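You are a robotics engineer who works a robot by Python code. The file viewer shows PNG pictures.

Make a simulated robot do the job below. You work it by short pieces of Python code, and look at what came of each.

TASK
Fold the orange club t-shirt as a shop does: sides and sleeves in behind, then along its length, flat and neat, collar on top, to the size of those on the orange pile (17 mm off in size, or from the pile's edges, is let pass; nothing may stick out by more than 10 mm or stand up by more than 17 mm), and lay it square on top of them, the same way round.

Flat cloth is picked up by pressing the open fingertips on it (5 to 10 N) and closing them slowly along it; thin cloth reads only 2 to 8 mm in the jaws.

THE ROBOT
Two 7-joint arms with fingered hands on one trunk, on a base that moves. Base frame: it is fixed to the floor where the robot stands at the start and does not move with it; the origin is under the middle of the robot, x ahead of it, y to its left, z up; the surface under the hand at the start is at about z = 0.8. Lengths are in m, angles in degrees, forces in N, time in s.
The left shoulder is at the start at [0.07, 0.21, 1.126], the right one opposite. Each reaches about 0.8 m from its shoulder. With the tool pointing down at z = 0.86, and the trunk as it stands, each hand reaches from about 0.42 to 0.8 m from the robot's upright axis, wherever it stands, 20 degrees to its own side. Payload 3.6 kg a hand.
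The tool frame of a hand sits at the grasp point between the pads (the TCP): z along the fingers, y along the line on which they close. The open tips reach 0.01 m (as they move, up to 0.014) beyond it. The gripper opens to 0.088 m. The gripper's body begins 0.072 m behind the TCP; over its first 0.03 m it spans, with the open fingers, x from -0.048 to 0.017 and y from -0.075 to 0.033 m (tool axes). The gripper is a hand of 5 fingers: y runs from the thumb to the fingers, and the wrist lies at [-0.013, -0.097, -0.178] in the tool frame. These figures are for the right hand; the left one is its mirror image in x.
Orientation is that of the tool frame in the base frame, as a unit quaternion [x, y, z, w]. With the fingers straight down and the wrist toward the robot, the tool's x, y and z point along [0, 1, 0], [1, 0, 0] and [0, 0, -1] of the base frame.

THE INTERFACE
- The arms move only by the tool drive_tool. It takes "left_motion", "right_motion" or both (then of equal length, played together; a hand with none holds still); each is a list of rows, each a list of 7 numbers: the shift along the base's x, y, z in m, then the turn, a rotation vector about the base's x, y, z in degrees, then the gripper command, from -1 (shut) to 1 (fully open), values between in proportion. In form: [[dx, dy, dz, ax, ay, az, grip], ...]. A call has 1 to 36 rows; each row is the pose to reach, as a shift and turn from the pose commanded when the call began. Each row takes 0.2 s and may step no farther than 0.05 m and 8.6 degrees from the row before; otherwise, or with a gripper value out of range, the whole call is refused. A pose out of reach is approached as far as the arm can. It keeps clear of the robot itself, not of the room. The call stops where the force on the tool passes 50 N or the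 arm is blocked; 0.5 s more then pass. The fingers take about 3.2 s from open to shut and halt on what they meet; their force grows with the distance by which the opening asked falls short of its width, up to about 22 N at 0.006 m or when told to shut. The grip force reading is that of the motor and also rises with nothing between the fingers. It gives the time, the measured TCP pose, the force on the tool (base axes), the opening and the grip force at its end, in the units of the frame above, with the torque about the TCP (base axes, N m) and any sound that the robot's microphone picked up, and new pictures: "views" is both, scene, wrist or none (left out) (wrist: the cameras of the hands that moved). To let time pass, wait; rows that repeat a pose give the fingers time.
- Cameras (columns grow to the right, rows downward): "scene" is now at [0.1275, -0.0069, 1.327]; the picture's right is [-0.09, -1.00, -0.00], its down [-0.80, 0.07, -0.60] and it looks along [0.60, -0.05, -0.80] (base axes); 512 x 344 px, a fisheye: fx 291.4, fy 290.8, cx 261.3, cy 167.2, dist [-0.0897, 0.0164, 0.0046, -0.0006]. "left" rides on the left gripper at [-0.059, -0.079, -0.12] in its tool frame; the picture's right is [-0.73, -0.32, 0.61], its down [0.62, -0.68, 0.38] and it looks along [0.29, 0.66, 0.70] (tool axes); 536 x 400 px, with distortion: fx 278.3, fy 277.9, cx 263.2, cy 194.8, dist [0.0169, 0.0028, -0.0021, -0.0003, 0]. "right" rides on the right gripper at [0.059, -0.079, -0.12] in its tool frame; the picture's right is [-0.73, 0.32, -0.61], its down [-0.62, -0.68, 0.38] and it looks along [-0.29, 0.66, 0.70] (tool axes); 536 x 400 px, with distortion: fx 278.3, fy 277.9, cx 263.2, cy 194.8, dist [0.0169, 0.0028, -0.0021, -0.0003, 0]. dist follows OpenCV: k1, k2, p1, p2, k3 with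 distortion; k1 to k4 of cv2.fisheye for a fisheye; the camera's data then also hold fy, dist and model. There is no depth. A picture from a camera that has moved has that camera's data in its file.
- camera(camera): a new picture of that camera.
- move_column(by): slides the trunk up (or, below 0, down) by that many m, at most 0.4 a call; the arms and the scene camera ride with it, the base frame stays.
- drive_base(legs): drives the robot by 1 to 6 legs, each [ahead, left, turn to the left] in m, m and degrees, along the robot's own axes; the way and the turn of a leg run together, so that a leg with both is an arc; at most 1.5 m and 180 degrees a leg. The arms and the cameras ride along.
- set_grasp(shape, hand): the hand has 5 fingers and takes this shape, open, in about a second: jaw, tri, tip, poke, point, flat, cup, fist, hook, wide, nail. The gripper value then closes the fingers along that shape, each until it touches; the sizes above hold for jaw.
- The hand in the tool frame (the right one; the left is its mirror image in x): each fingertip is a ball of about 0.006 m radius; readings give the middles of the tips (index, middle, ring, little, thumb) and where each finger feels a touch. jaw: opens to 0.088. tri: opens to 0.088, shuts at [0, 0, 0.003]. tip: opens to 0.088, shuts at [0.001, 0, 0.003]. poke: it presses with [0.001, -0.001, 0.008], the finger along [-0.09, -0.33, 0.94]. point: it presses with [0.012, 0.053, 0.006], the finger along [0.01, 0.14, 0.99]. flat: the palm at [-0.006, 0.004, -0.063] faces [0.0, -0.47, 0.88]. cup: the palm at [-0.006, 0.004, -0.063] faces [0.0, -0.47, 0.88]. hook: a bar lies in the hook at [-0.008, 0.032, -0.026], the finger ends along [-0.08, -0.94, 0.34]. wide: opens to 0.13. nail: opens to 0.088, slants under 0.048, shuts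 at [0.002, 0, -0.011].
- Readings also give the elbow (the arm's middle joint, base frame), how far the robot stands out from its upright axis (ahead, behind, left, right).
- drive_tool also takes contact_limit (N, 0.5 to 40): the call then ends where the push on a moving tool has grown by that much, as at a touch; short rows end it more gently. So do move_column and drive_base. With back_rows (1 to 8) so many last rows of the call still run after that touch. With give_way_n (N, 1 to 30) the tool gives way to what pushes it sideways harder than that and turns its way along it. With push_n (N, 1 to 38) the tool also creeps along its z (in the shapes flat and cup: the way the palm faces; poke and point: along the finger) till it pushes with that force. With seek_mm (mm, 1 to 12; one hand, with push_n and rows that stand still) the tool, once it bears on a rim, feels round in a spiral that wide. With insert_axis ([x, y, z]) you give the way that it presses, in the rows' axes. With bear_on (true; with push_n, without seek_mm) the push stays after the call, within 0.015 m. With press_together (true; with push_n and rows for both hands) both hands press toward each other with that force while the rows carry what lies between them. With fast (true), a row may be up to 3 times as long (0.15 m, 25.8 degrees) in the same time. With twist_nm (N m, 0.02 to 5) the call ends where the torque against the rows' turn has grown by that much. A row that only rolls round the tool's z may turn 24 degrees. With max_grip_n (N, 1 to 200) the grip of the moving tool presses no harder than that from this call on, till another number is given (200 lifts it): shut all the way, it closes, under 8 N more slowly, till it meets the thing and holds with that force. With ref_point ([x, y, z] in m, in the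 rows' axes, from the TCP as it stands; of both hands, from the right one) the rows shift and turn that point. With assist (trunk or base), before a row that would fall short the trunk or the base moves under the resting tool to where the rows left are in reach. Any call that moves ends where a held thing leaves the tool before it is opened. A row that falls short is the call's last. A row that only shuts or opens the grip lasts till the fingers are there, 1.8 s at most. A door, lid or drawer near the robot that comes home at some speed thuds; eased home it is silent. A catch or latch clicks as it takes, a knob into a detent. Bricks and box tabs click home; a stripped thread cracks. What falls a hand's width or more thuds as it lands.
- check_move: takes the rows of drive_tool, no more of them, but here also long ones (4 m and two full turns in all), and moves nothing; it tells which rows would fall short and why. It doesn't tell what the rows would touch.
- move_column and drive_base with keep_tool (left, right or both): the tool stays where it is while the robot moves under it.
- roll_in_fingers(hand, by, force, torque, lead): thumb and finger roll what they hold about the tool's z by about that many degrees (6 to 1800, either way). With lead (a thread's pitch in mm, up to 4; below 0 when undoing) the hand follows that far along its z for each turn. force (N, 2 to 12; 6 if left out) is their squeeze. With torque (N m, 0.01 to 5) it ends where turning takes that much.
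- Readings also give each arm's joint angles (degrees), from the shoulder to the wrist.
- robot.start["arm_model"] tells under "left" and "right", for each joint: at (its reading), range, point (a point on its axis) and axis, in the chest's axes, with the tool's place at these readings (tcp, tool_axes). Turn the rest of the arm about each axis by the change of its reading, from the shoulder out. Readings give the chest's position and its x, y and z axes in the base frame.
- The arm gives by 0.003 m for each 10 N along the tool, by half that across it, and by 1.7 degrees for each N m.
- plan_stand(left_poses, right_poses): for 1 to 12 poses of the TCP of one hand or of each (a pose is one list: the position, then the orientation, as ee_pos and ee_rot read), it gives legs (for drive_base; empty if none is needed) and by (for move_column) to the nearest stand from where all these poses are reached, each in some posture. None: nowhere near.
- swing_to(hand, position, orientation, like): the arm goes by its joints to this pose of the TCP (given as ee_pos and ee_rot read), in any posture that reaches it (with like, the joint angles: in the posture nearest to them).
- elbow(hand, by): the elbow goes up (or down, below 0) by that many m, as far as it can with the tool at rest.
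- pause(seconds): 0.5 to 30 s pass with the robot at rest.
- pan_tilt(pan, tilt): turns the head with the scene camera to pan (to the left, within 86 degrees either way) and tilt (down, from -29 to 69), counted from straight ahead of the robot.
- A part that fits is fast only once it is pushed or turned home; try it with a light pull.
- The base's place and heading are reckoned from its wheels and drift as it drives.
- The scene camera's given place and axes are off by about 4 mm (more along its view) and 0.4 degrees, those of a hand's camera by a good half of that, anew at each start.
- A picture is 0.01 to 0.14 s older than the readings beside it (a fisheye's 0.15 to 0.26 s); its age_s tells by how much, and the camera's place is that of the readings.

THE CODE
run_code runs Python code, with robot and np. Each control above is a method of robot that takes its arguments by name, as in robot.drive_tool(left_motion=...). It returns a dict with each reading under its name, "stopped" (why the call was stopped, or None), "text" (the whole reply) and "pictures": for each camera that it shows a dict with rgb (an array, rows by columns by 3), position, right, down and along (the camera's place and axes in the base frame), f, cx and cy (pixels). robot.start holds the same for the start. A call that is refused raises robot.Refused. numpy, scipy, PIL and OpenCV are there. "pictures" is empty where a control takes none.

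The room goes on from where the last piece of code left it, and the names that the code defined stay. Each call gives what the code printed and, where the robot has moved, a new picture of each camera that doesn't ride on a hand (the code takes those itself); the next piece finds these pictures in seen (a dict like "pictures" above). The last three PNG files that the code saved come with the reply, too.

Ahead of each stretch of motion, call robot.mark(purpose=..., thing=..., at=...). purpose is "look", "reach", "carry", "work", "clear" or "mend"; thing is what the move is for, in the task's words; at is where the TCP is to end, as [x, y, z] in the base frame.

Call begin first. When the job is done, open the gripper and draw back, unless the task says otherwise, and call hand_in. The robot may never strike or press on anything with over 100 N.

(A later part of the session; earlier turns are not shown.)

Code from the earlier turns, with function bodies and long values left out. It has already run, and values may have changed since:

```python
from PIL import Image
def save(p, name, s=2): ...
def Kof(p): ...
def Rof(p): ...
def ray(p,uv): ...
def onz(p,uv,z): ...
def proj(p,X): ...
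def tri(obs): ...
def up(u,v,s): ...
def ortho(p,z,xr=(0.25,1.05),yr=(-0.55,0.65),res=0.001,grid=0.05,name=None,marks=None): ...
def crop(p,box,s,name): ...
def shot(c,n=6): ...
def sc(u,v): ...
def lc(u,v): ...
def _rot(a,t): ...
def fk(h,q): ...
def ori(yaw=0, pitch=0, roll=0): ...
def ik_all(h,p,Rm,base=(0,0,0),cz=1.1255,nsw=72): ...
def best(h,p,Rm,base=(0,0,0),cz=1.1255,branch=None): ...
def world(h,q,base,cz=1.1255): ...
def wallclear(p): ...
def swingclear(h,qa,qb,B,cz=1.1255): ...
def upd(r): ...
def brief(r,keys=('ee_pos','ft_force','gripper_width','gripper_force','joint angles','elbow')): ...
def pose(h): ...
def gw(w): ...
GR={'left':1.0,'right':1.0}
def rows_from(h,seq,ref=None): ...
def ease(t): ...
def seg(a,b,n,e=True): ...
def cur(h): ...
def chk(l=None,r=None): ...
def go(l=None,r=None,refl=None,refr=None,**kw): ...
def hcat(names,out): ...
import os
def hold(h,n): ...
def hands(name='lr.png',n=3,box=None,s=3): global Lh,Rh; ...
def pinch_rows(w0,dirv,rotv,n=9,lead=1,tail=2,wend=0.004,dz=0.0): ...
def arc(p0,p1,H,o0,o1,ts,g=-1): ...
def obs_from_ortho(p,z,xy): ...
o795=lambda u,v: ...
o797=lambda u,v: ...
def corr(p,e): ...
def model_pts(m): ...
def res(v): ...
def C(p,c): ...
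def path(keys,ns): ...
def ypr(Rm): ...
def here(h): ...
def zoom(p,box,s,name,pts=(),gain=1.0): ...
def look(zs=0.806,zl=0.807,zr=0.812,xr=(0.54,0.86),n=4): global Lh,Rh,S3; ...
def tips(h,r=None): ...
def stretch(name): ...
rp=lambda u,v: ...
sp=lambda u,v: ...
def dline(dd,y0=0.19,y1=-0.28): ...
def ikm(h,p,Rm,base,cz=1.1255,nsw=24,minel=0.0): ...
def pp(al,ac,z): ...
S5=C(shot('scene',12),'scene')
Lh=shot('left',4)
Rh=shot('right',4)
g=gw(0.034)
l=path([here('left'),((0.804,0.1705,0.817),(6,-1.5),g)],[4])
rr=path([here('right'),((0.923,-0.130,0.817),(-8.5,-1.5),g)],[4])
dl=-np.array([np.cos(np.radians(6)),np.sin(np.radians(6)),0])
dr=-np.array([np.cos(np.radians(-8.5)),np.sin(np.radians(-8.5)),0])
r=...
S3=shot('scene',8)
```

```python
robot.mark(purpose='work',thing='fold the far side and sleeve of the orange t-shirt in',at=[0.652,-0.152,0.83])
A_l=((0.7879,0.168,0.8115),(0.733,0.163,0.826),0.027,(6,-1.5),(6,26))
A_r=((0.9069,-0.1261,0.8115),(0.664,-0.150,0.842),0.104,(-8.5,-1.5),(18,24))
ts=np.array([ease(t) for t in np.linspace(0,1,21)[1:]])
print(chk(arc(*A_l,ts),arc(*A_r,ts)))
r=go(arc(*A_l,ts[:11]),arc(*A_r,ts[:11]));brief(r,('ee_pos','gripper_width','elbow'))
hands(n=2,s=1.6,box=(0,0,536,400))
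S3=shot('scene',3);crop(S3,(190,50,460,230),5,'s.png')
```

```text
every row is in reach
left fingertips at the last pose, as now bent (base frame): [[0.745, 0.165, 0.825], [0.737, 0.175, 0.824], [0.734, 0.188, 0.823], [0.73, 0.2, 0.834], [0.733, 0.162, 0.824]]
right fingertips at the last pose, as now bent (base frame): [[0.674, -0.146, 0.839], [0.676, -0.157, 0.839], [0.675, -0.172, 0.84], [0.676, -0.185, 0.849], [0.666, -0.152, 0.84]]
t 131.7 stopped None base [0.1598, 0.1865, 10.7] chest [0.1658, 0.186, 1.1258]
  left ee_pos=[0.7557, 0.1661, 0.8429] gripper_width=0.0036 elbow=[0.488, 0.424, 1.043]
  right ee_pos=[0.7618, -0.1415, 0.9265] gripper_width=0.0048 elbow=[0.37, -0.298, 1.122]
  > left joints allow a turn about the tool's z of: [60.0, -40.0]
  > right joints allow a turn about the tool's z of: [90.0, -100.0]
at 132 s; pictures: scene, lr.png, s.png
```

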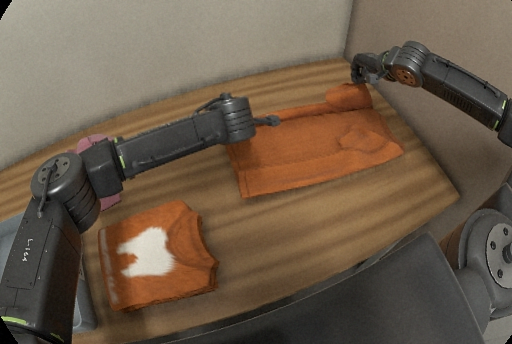

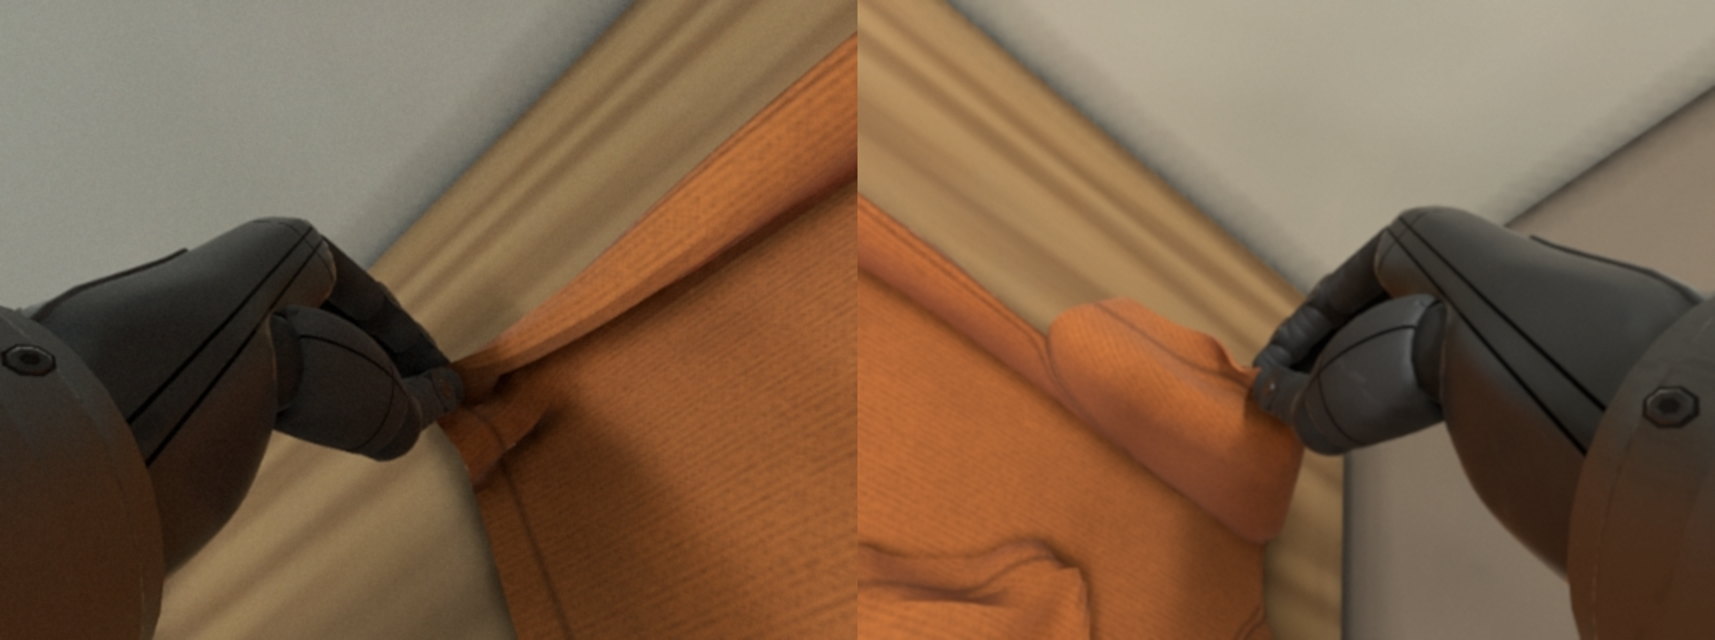

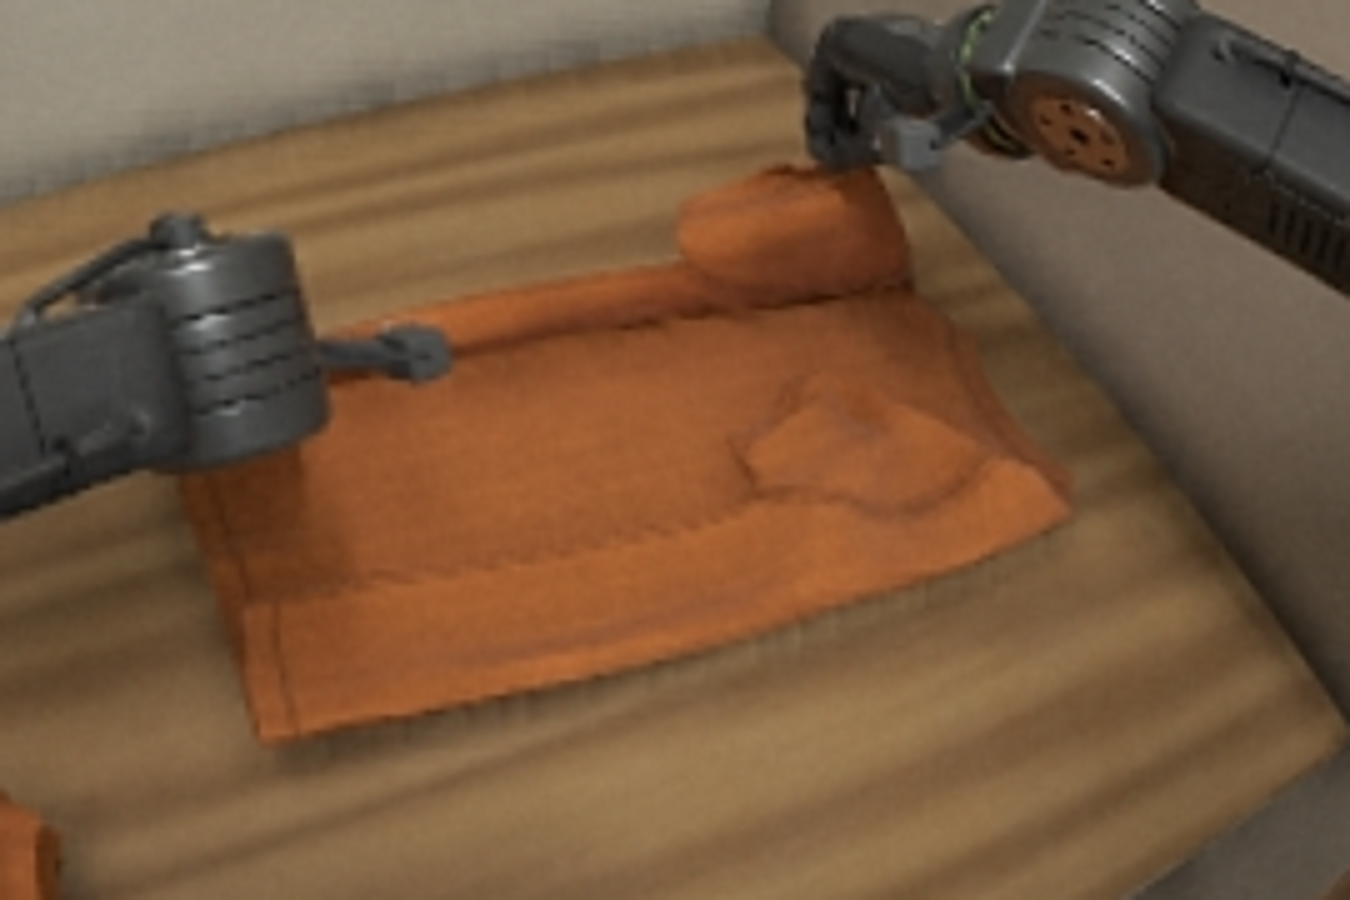

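```python
r=go(arc(*A_l,ts[11:]),arc(*A_r,ts[11:]));brief(r,('ee_pos','gripper_width','elbow'))
def xline(x0,sl=-0.085): return [(x0+sl*y,y) for y in (0.19,-0.28)]
Lh=shot('left',3);Rh=shot('right',3);S3=shot('scene',5)
mk=[xline(0.589),xline(0.767)]
ortho(C(Lh,'left'),0.81,xr=(0.56,0.86),yr=(-0.04,0.22),res=0.0005,grid=0.02,name='a.png',marks=mk)
ortho(C(Rh,'right'),0.81,xr=(0.56,0.86),yr=(-0.30,0.06),res=0.0005,grid=0.02,name='b.png',marks=mk)
hcat(['a.png','b.png'],'oh.png');os.remove('a.png');os.remove('b.png')
ortho(C(S3,'scene'),0.808,xr=(0.54,0.86),yr=(-0.32,0.24),res=0.0005,grid=0.02,name='os.png',marks=mk);
hands(n=2,s=1.6,box=(0,0,536,400))
```

```text
t 134.1 stopped None base [0.1598, 0.1865, 10.7] chest [0.1651, 0.1858, 1.1254]
  left ee_pos=[0.7327, 0.1631, 0.8256] gripper_width=0.0036 elbow=[0.481, 0.429, 1.022]
  right ee_pos=[0.6641, -0.15, 0.8423] gripper_width=0.0036 elbow=[0.267, -0.312, 1.089]
  > left joints allow a turn about the tool's z of: [90.0, 0.0]
  > right joints allow a turn about the tool's z of: [120.0, -10.0]
at 135 s; pictures: scene, oh.png, os.png, lr.png
```

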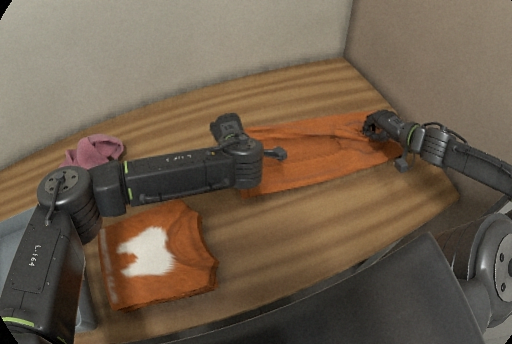

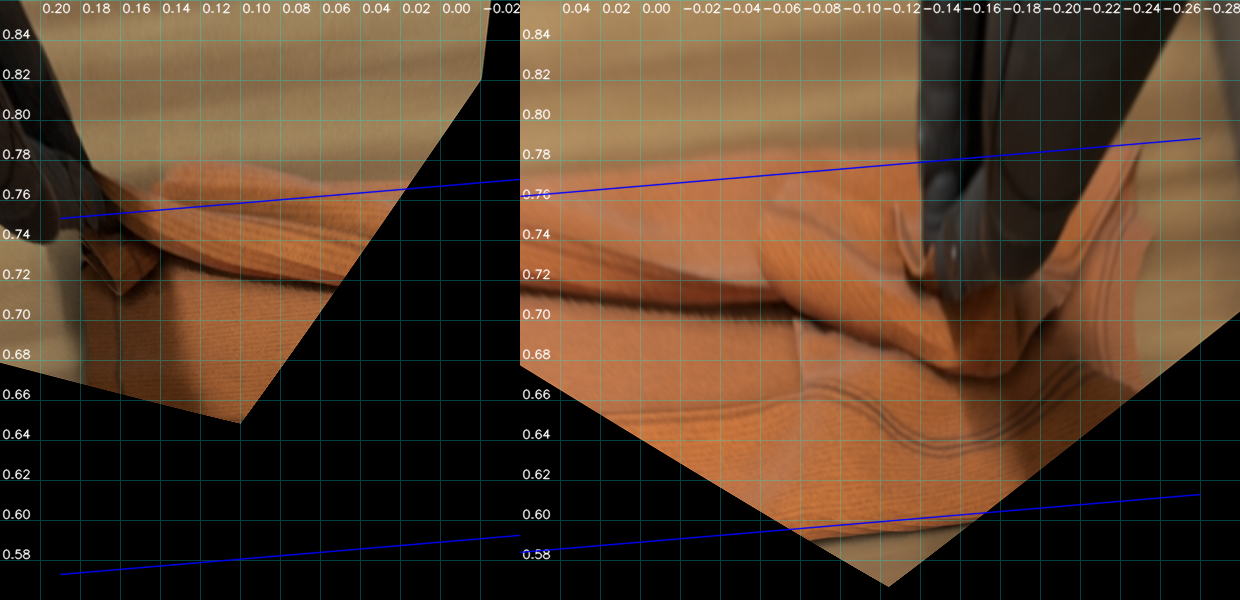

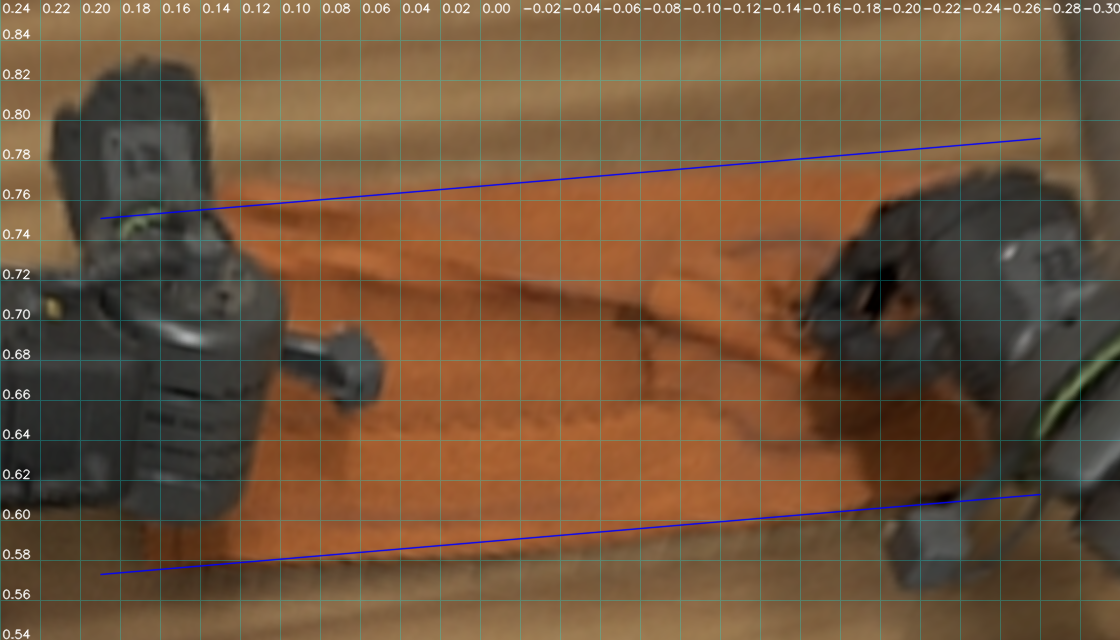

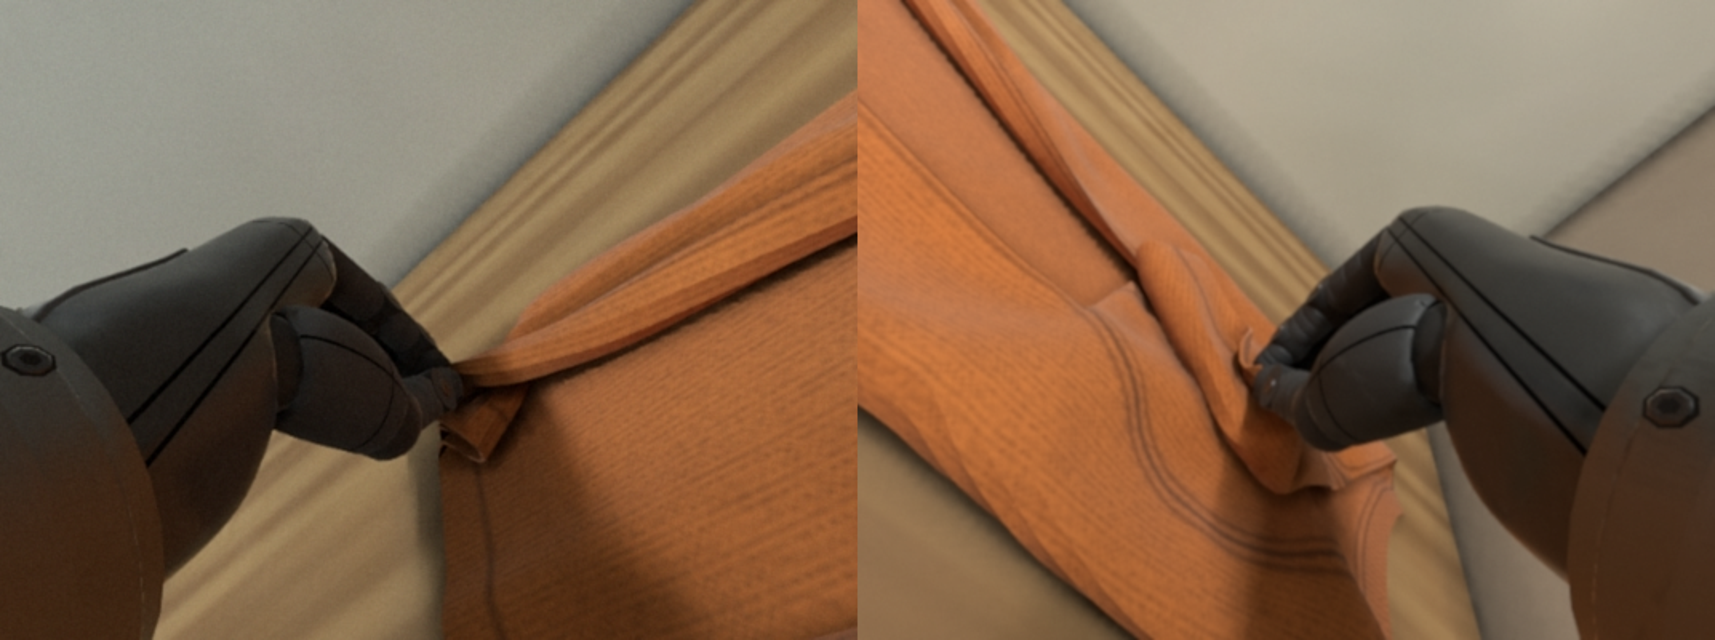

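```python
l=path([here('left'),((0.712,0.162,0.825),(6,27),-1)],[5])
rr=path([here('right'),((0.641,-0.152,0.843),(19,25),-1)],[5])
print(chk(l,rr))
r=go(l,rr);brief(r,('ee_pos','gripper_width','elbow'))
Lh=shot('left',3);Rh=shot('right',3);S3=shot('scene',5)
ortho(C(S3,'scene'),0.808,xr=(0.54,0.86),yr=(-0.32,0.24),res=0.0005,grid=0.02,name='os.png',marks=mk);
hands(n=2,s=1.6,box=(0,0,536,400))
```

```text
every row is in reach
left fingertips at the last pose, as now bent (base frame): [[0.724, 0.162, 0.827], [0.717, 0.172, 0.826], [0.713, 0.185, 0.826], [0.707, 0.198, 0.836], [0.713, 0.16, 0.827]]
right fingertips at the last pose, as now bent (base frame): [[0.651, -0.147, 0.845], [0.652, -0.159, 0.844], [0.651, -0.173, 0.844], [0.652, -0.186, 0.854], [0.643, -0.152, 0.845]]
t 136.2 stopped None base [0.1598, 0.1865, 10.7] chest [0.1649, 0.1858, 1.1251]
  left ee_pos=[0.7125, 0.162, 0.8253] gripper_width=0.0036 elbow=[0.493, 0.419, 1.063]
  right ee_pos=[0.6412, -0.1521, 0.8429] gripper_width=0.0036 elbow=[0.24, -0.31, 1.087]
  > left joints allow a turn about the tool's z of: [160.0, 0.0]
  > right joints allow a turn about the tool's z of: [90.0, -140.0]
at 136 s; pictures: scene, os.png, lr.png
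```

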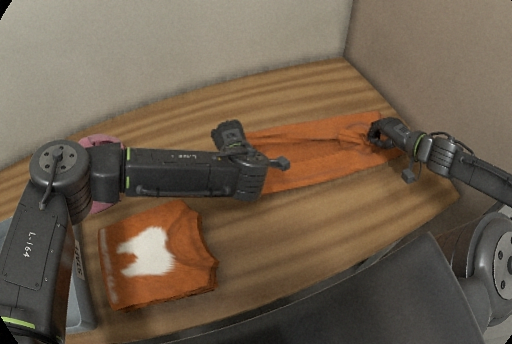

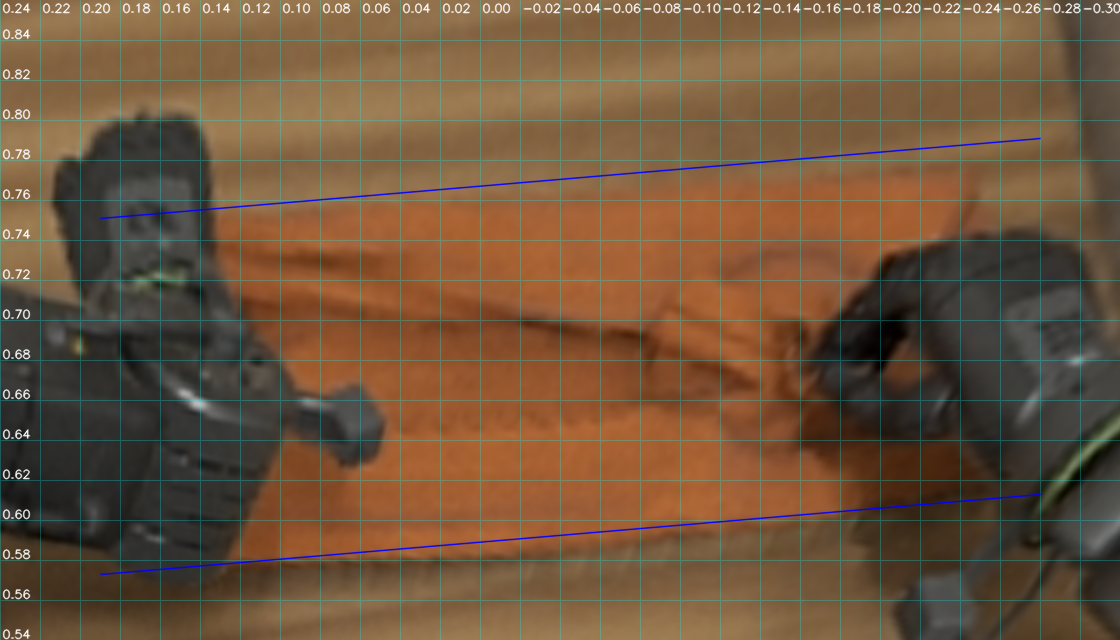

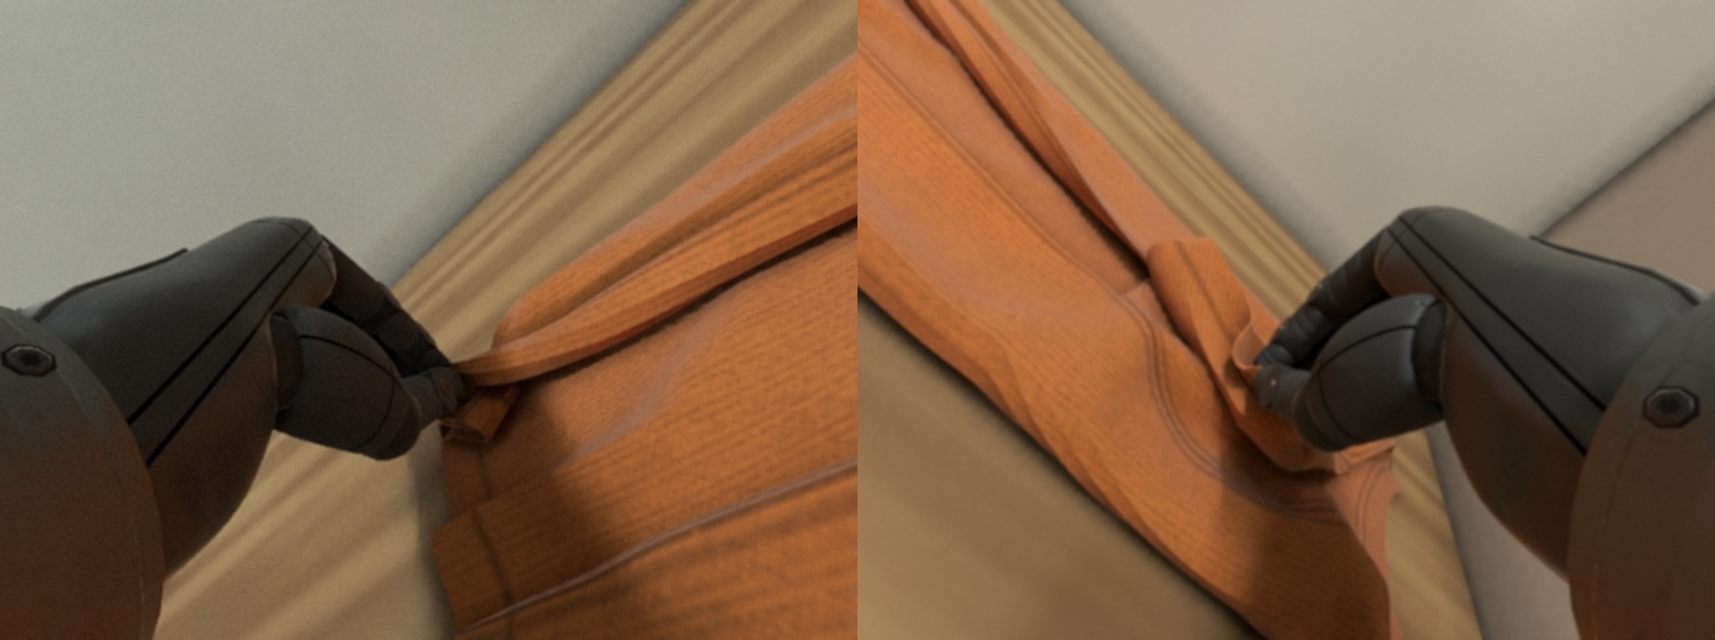

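```python
robot.mark(purpose='mend',thing='ease the far fold back out',at=[0.662,-0.151,0.838])
l=path([here('left'),((0.728,0.163,0.842),(6,20),-1),((0.752,0.165,0.853),(6,15),-1),((0.734,0.163,0.842),(6,21),-1),((0.723,0.162,0.823),(6,26),-1)],[4,4,4,4])
rr=path([here('right'),((0.69,-0.148,0.905),(12,17),-1),((0.772,-0.140,0.938),(6,11),-1),((0.70,-0.147,0.905),(13,18),-1),((0.662,-0.151,0.838),(18,24),-1)],[4,4,4,4])
print(chk(l,rr))
r=go(l,rr);brief(r,('ee_pos','gripper_width','elbow'))
Lh=shot('left',3);Rh=shot('right',3);S3=shot('scene',5)
ortho(C(S3,'scene'),0.808,xr=(0.54,0.86),yr=(-0.32,0.24),res=0.0005,grid=0.02,name='os.png',marks=mk);
hands(n=2,s=1.6,box=(0,0,536,400))
```

```text
every row is in reach
left fingertips at the last pose, as now bent (base frame): [[0.734, 0.162, 0.824], [0.727, 0.172, 0.823], [0.723, 0.185, 0.823], [0.718, 0.198, 0.834], [0.723, 0.16, 0.824]]
right fingertips at the last pose, as now bent (base frame): [[0.672, -0.146, 0.84], [0.673, -0.158, 0.838], [0.672, -0.172, 0.839], [0.673, -0.185, 0.849], [0.664, -0.151, 0.84]]
t 140.0 stopped None base [0.1598, 0.1865, 10.7] chest [0.165, 0.1859, 1.1245]
  left ee_pos=[0.7226, 0.1618, 0.8232] gripper_width=0.0036 elbow=[0.484, 0.429, 1.029]
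  right ee_pos=[0.6615, -0.1508, 0.8383] gripper_width=0.0036 elbow=[0.271, -0.313, 1.097]
  > left joints allow a turn about the tool's z of: [150.0, 0.0]
  > right joints allow a turn about the tool's z of: [120.0, -290.0]
at 143 s; pictures: scene, os.png, lr.png
```

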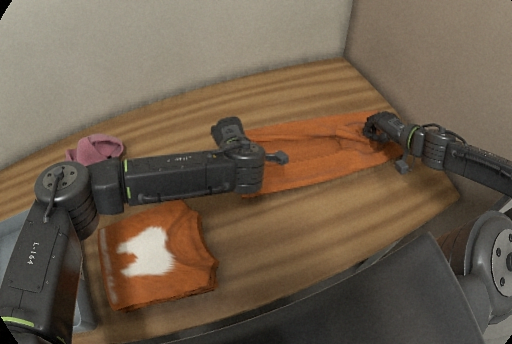

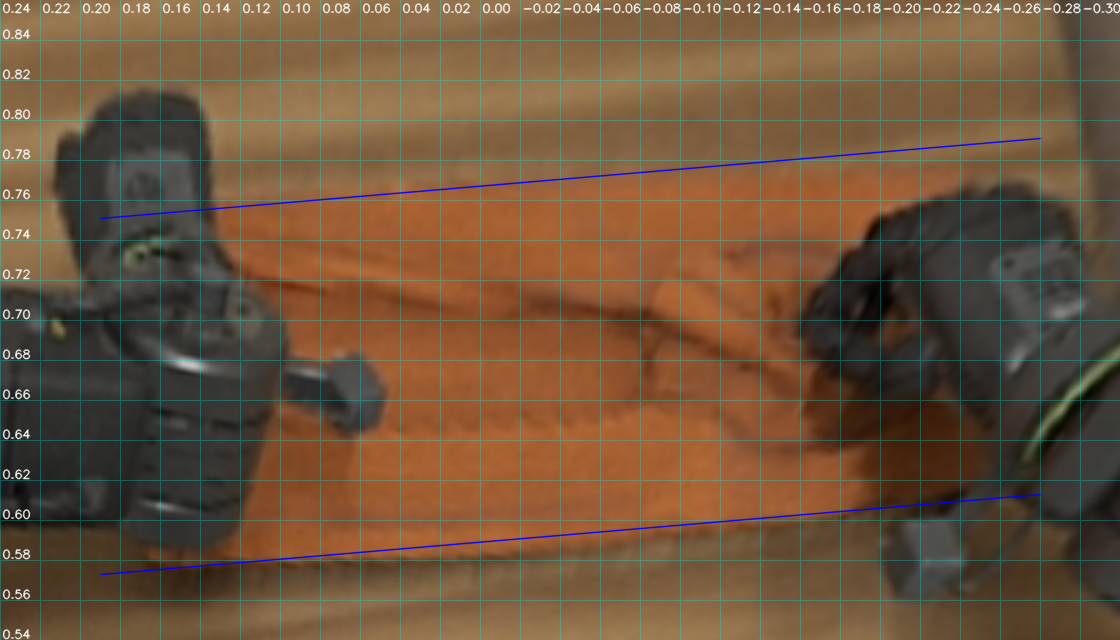

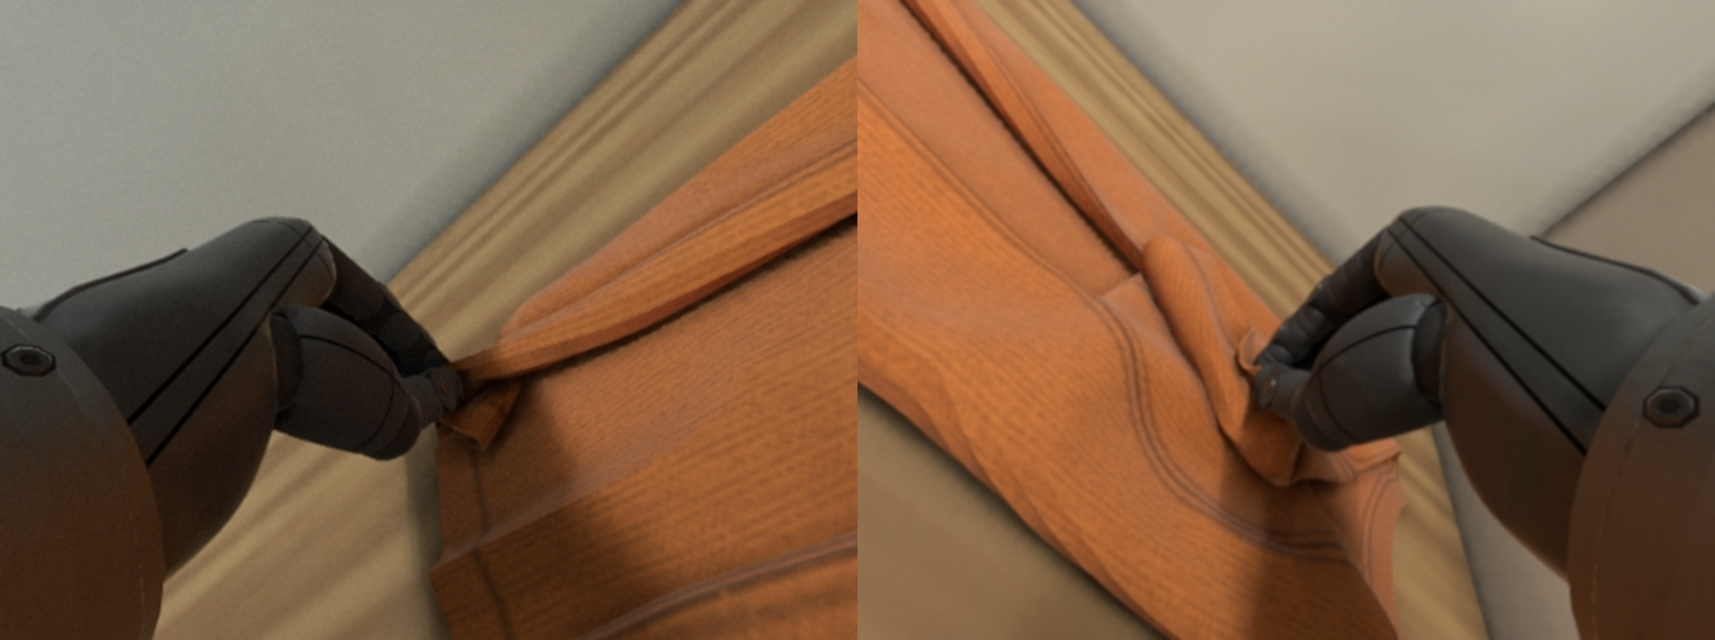

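```python
robot.mark(purpose='clear',thing='far side of the orange t-shirt',at=[0.63,-0.155,0.90])
g=gw(0.03)
l=seg(cur('left'),((0.718,0.1615,0.826),ori(6,26),g),6,False)
rr=seg(cur('right'),((0.657,-0.152,0.843),ori(18,24),g),6,False)
r=go(l,rr);brief(r,('ee_pos','gripper_width','elbow'))
hands('a.png',n=2,s=2,box=(170,110,536,400))
l=path([here('left'),((0.698,0.160,0.845),(6,22),g),((0.66,0.158,0.885),(6,8),g)],[3,4])
rr=path([here('right'),((0.640,-0.156,0.863),(16,18),g),((0.63,-0.155,0.90),(10,0),g)],[3,4])
print(chk(l,rr))
r=go(l,rr);brief(r,('ee_pos','gripper_width','elbow'))
S3=shot('scene',6)
ortho(C(S3,'scene'),0.808,xr=(0.54,0.86),yr=(-0.32,0.24),res=0.0005,grid=0.02,name='os.png',marks=mk);
hands(n=3,s=1.6,box=(0,0,536,400))
```

```text
t 144.5 stopped None base [0.1598, 0.1865, 10.7] chest [0.1649, 0.1859, 1.1252]
  left ee_pos=[0.7175, 0.1618, 0.8256] gripper_width=0.0284 elbow=[0.486, 0.429, 1.038]
  right ee_pos=[0.6572, -0.1518, 0.8426] gripper_width=0.0278 elbow=[0.264, -0.313, 1.098]
  > left joints allow a turn about the tool's z of: [100.0, 0.0]
  > right joints allow a turn about the tool's z of: [90.0, -220.0]
every row is in reach
left fingertips at the last pose, as now bent (base frame): [[0.682, 0.155, 0.885], [0.681, 0.169, 0.885], [0.679, 0.183, 0.888], [0.678, 0.196, 0.899], [0.64, 0.156, 0.879]]
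right fingertips at the last pose, as now bent (base frame): [[0.65, -0.147, 0.896], [0.652, -0.16, 0.897], [0.655, -0.174, 0.9], [0.659, -0.187, 0.91], [0.609, -0.159, 0.897]]
t 146.5 stopped None base [0.1598, 0.1865, 10.7] chest [0.1651, 0.1856, 1.126]
  left ee_pos=[0.6603, 0.1575, 0.8853] gripper_width=0.0284 elbow=[0.498, 0.432, 1.146]
  right ee_pos=[0.6301, -0.1563, 0.9] gripper_width=0.028 elbow=[0.286, -0.311, 1.165]
  > left joints allow a turn about the tool's z of: [60.0, -40.0]
  > right joints allow a turn about the tool's z of: [40.0, -90.0]
at 147 s; pictures: scene, a.png, os.png, lr.png
```

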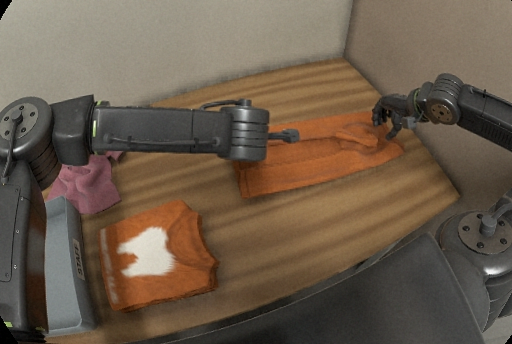

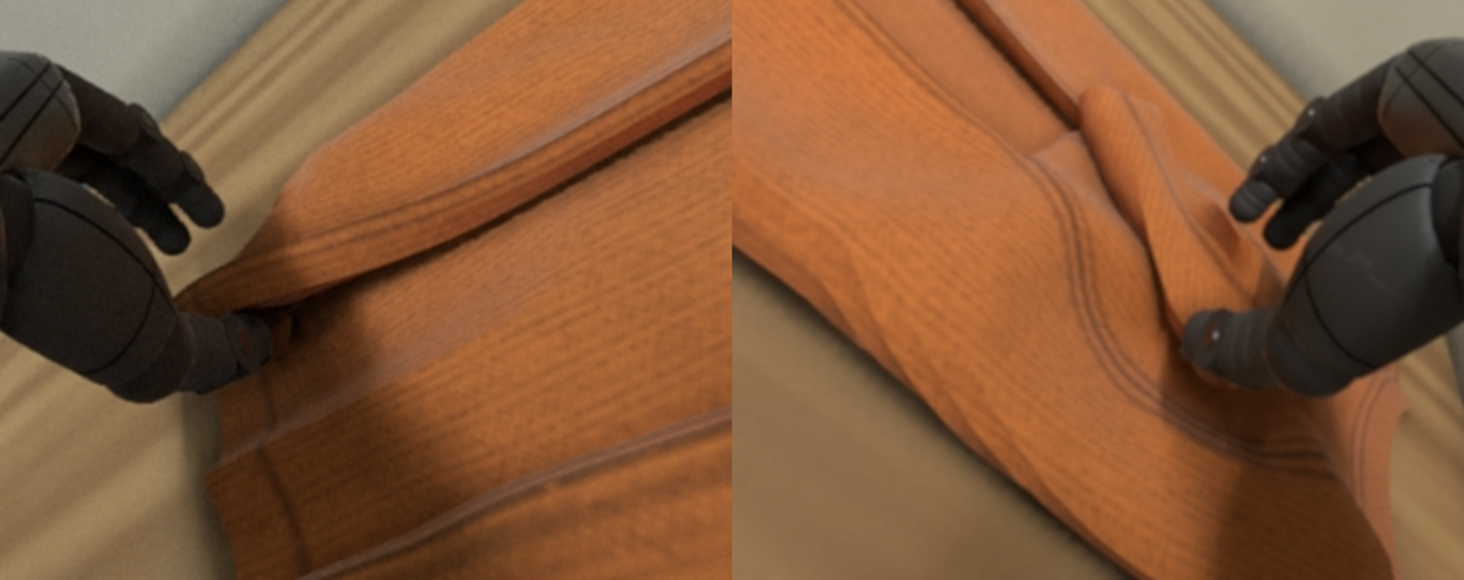

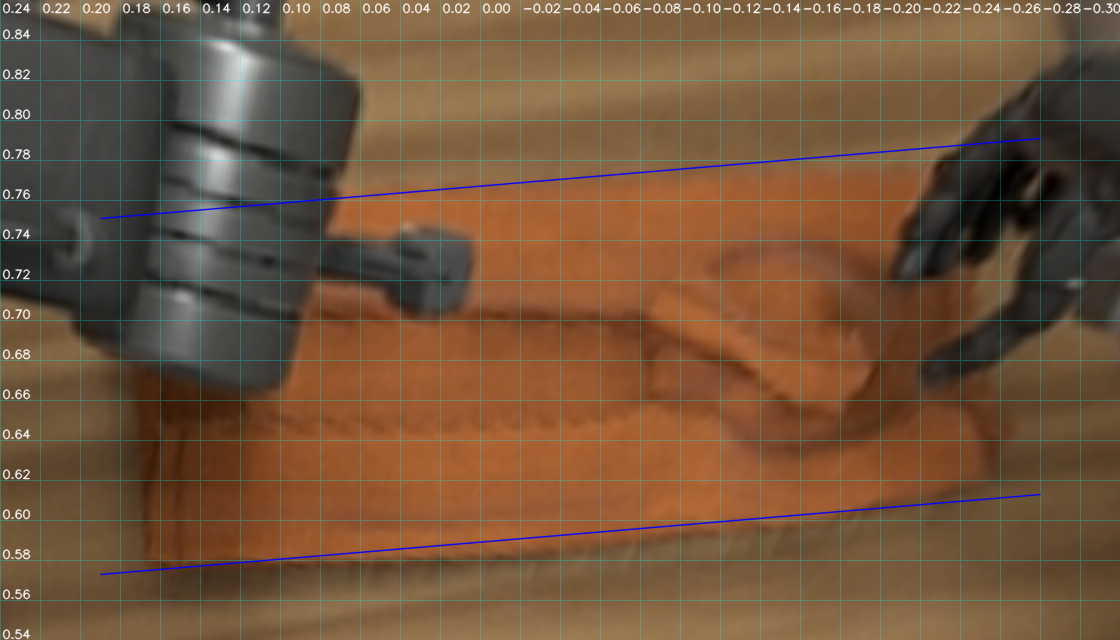

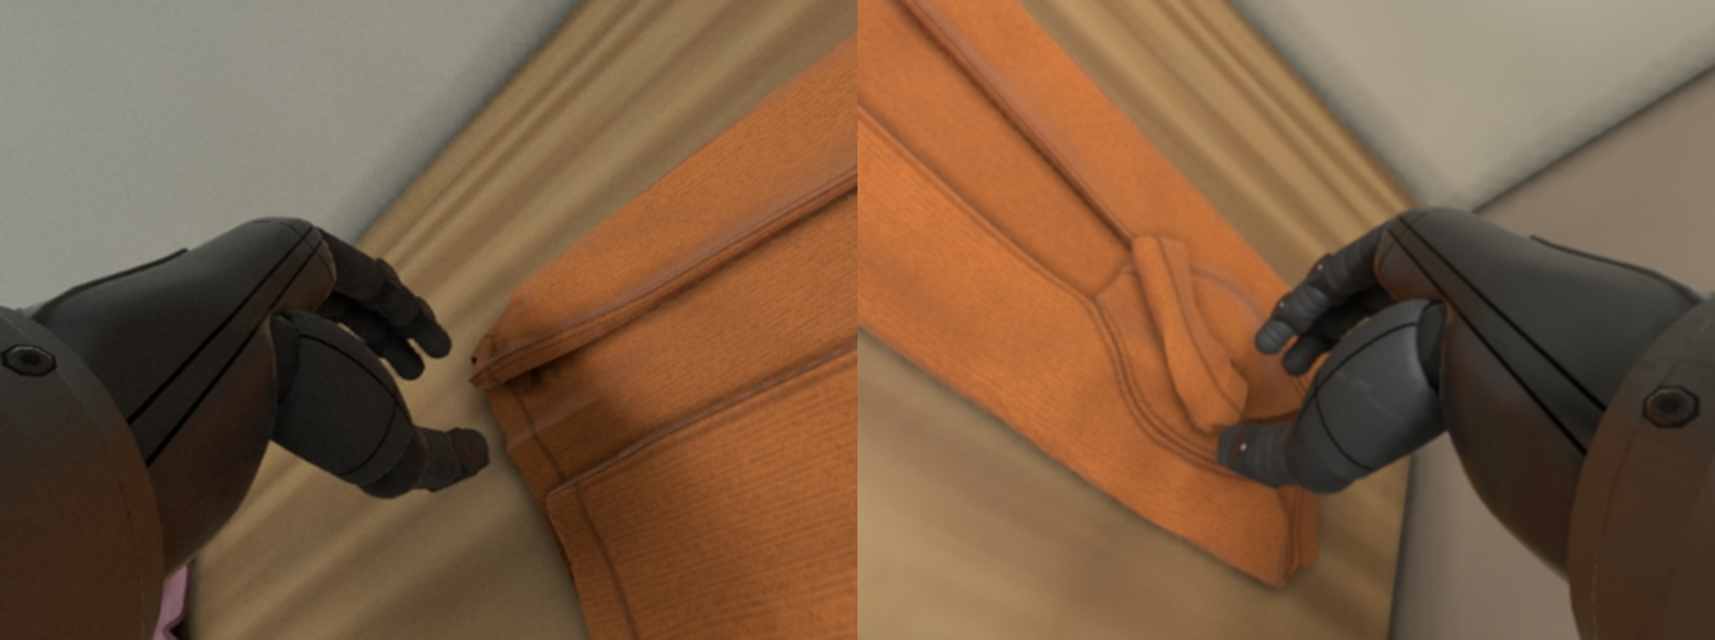

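```python
Lh=shot('left',8);Rh=shot('right',8);S3=shot('scene',12);Rc,Sc,Lc=C(Rh,'right'),C(S3,'scene'),C(Lh,'left')
zoom(Rc,(130,120,310,320),5,'a.png',[],1.1);zoom(Sc,(325,110,400,165),14,'b.png',[],1.1)
hcat(['a.png','b.png'],'ab.png')
zoom(Lc,(270,160,420,340),6,'z.png',[],1.4)
ortho(Rc,0.825,xr=(0.60,0.80),yr=(-0.26,-0.04),res=0.0003,grid=0.02,name='a.png')
ortho(Sc,0.825,xr=(0.60,0.80),yr=(-0.26,-0.04),res=0.0003,grid=0.02,name='b.png')
hcat(['a.png','b.png'],'o.png');os.remove('a.png');os.remove('b.png')
for n in ('ab.png','z.png','o.png'): Image.open(n).save(n)
print(Rc['position'],Sc['position'])
```

```text
[ 0.54151568 -0.11134944  1.02295382] [0.28701551 0.18215289 1.32921282]
at 147 s; pictures: ab.png, z.png, o.png
```

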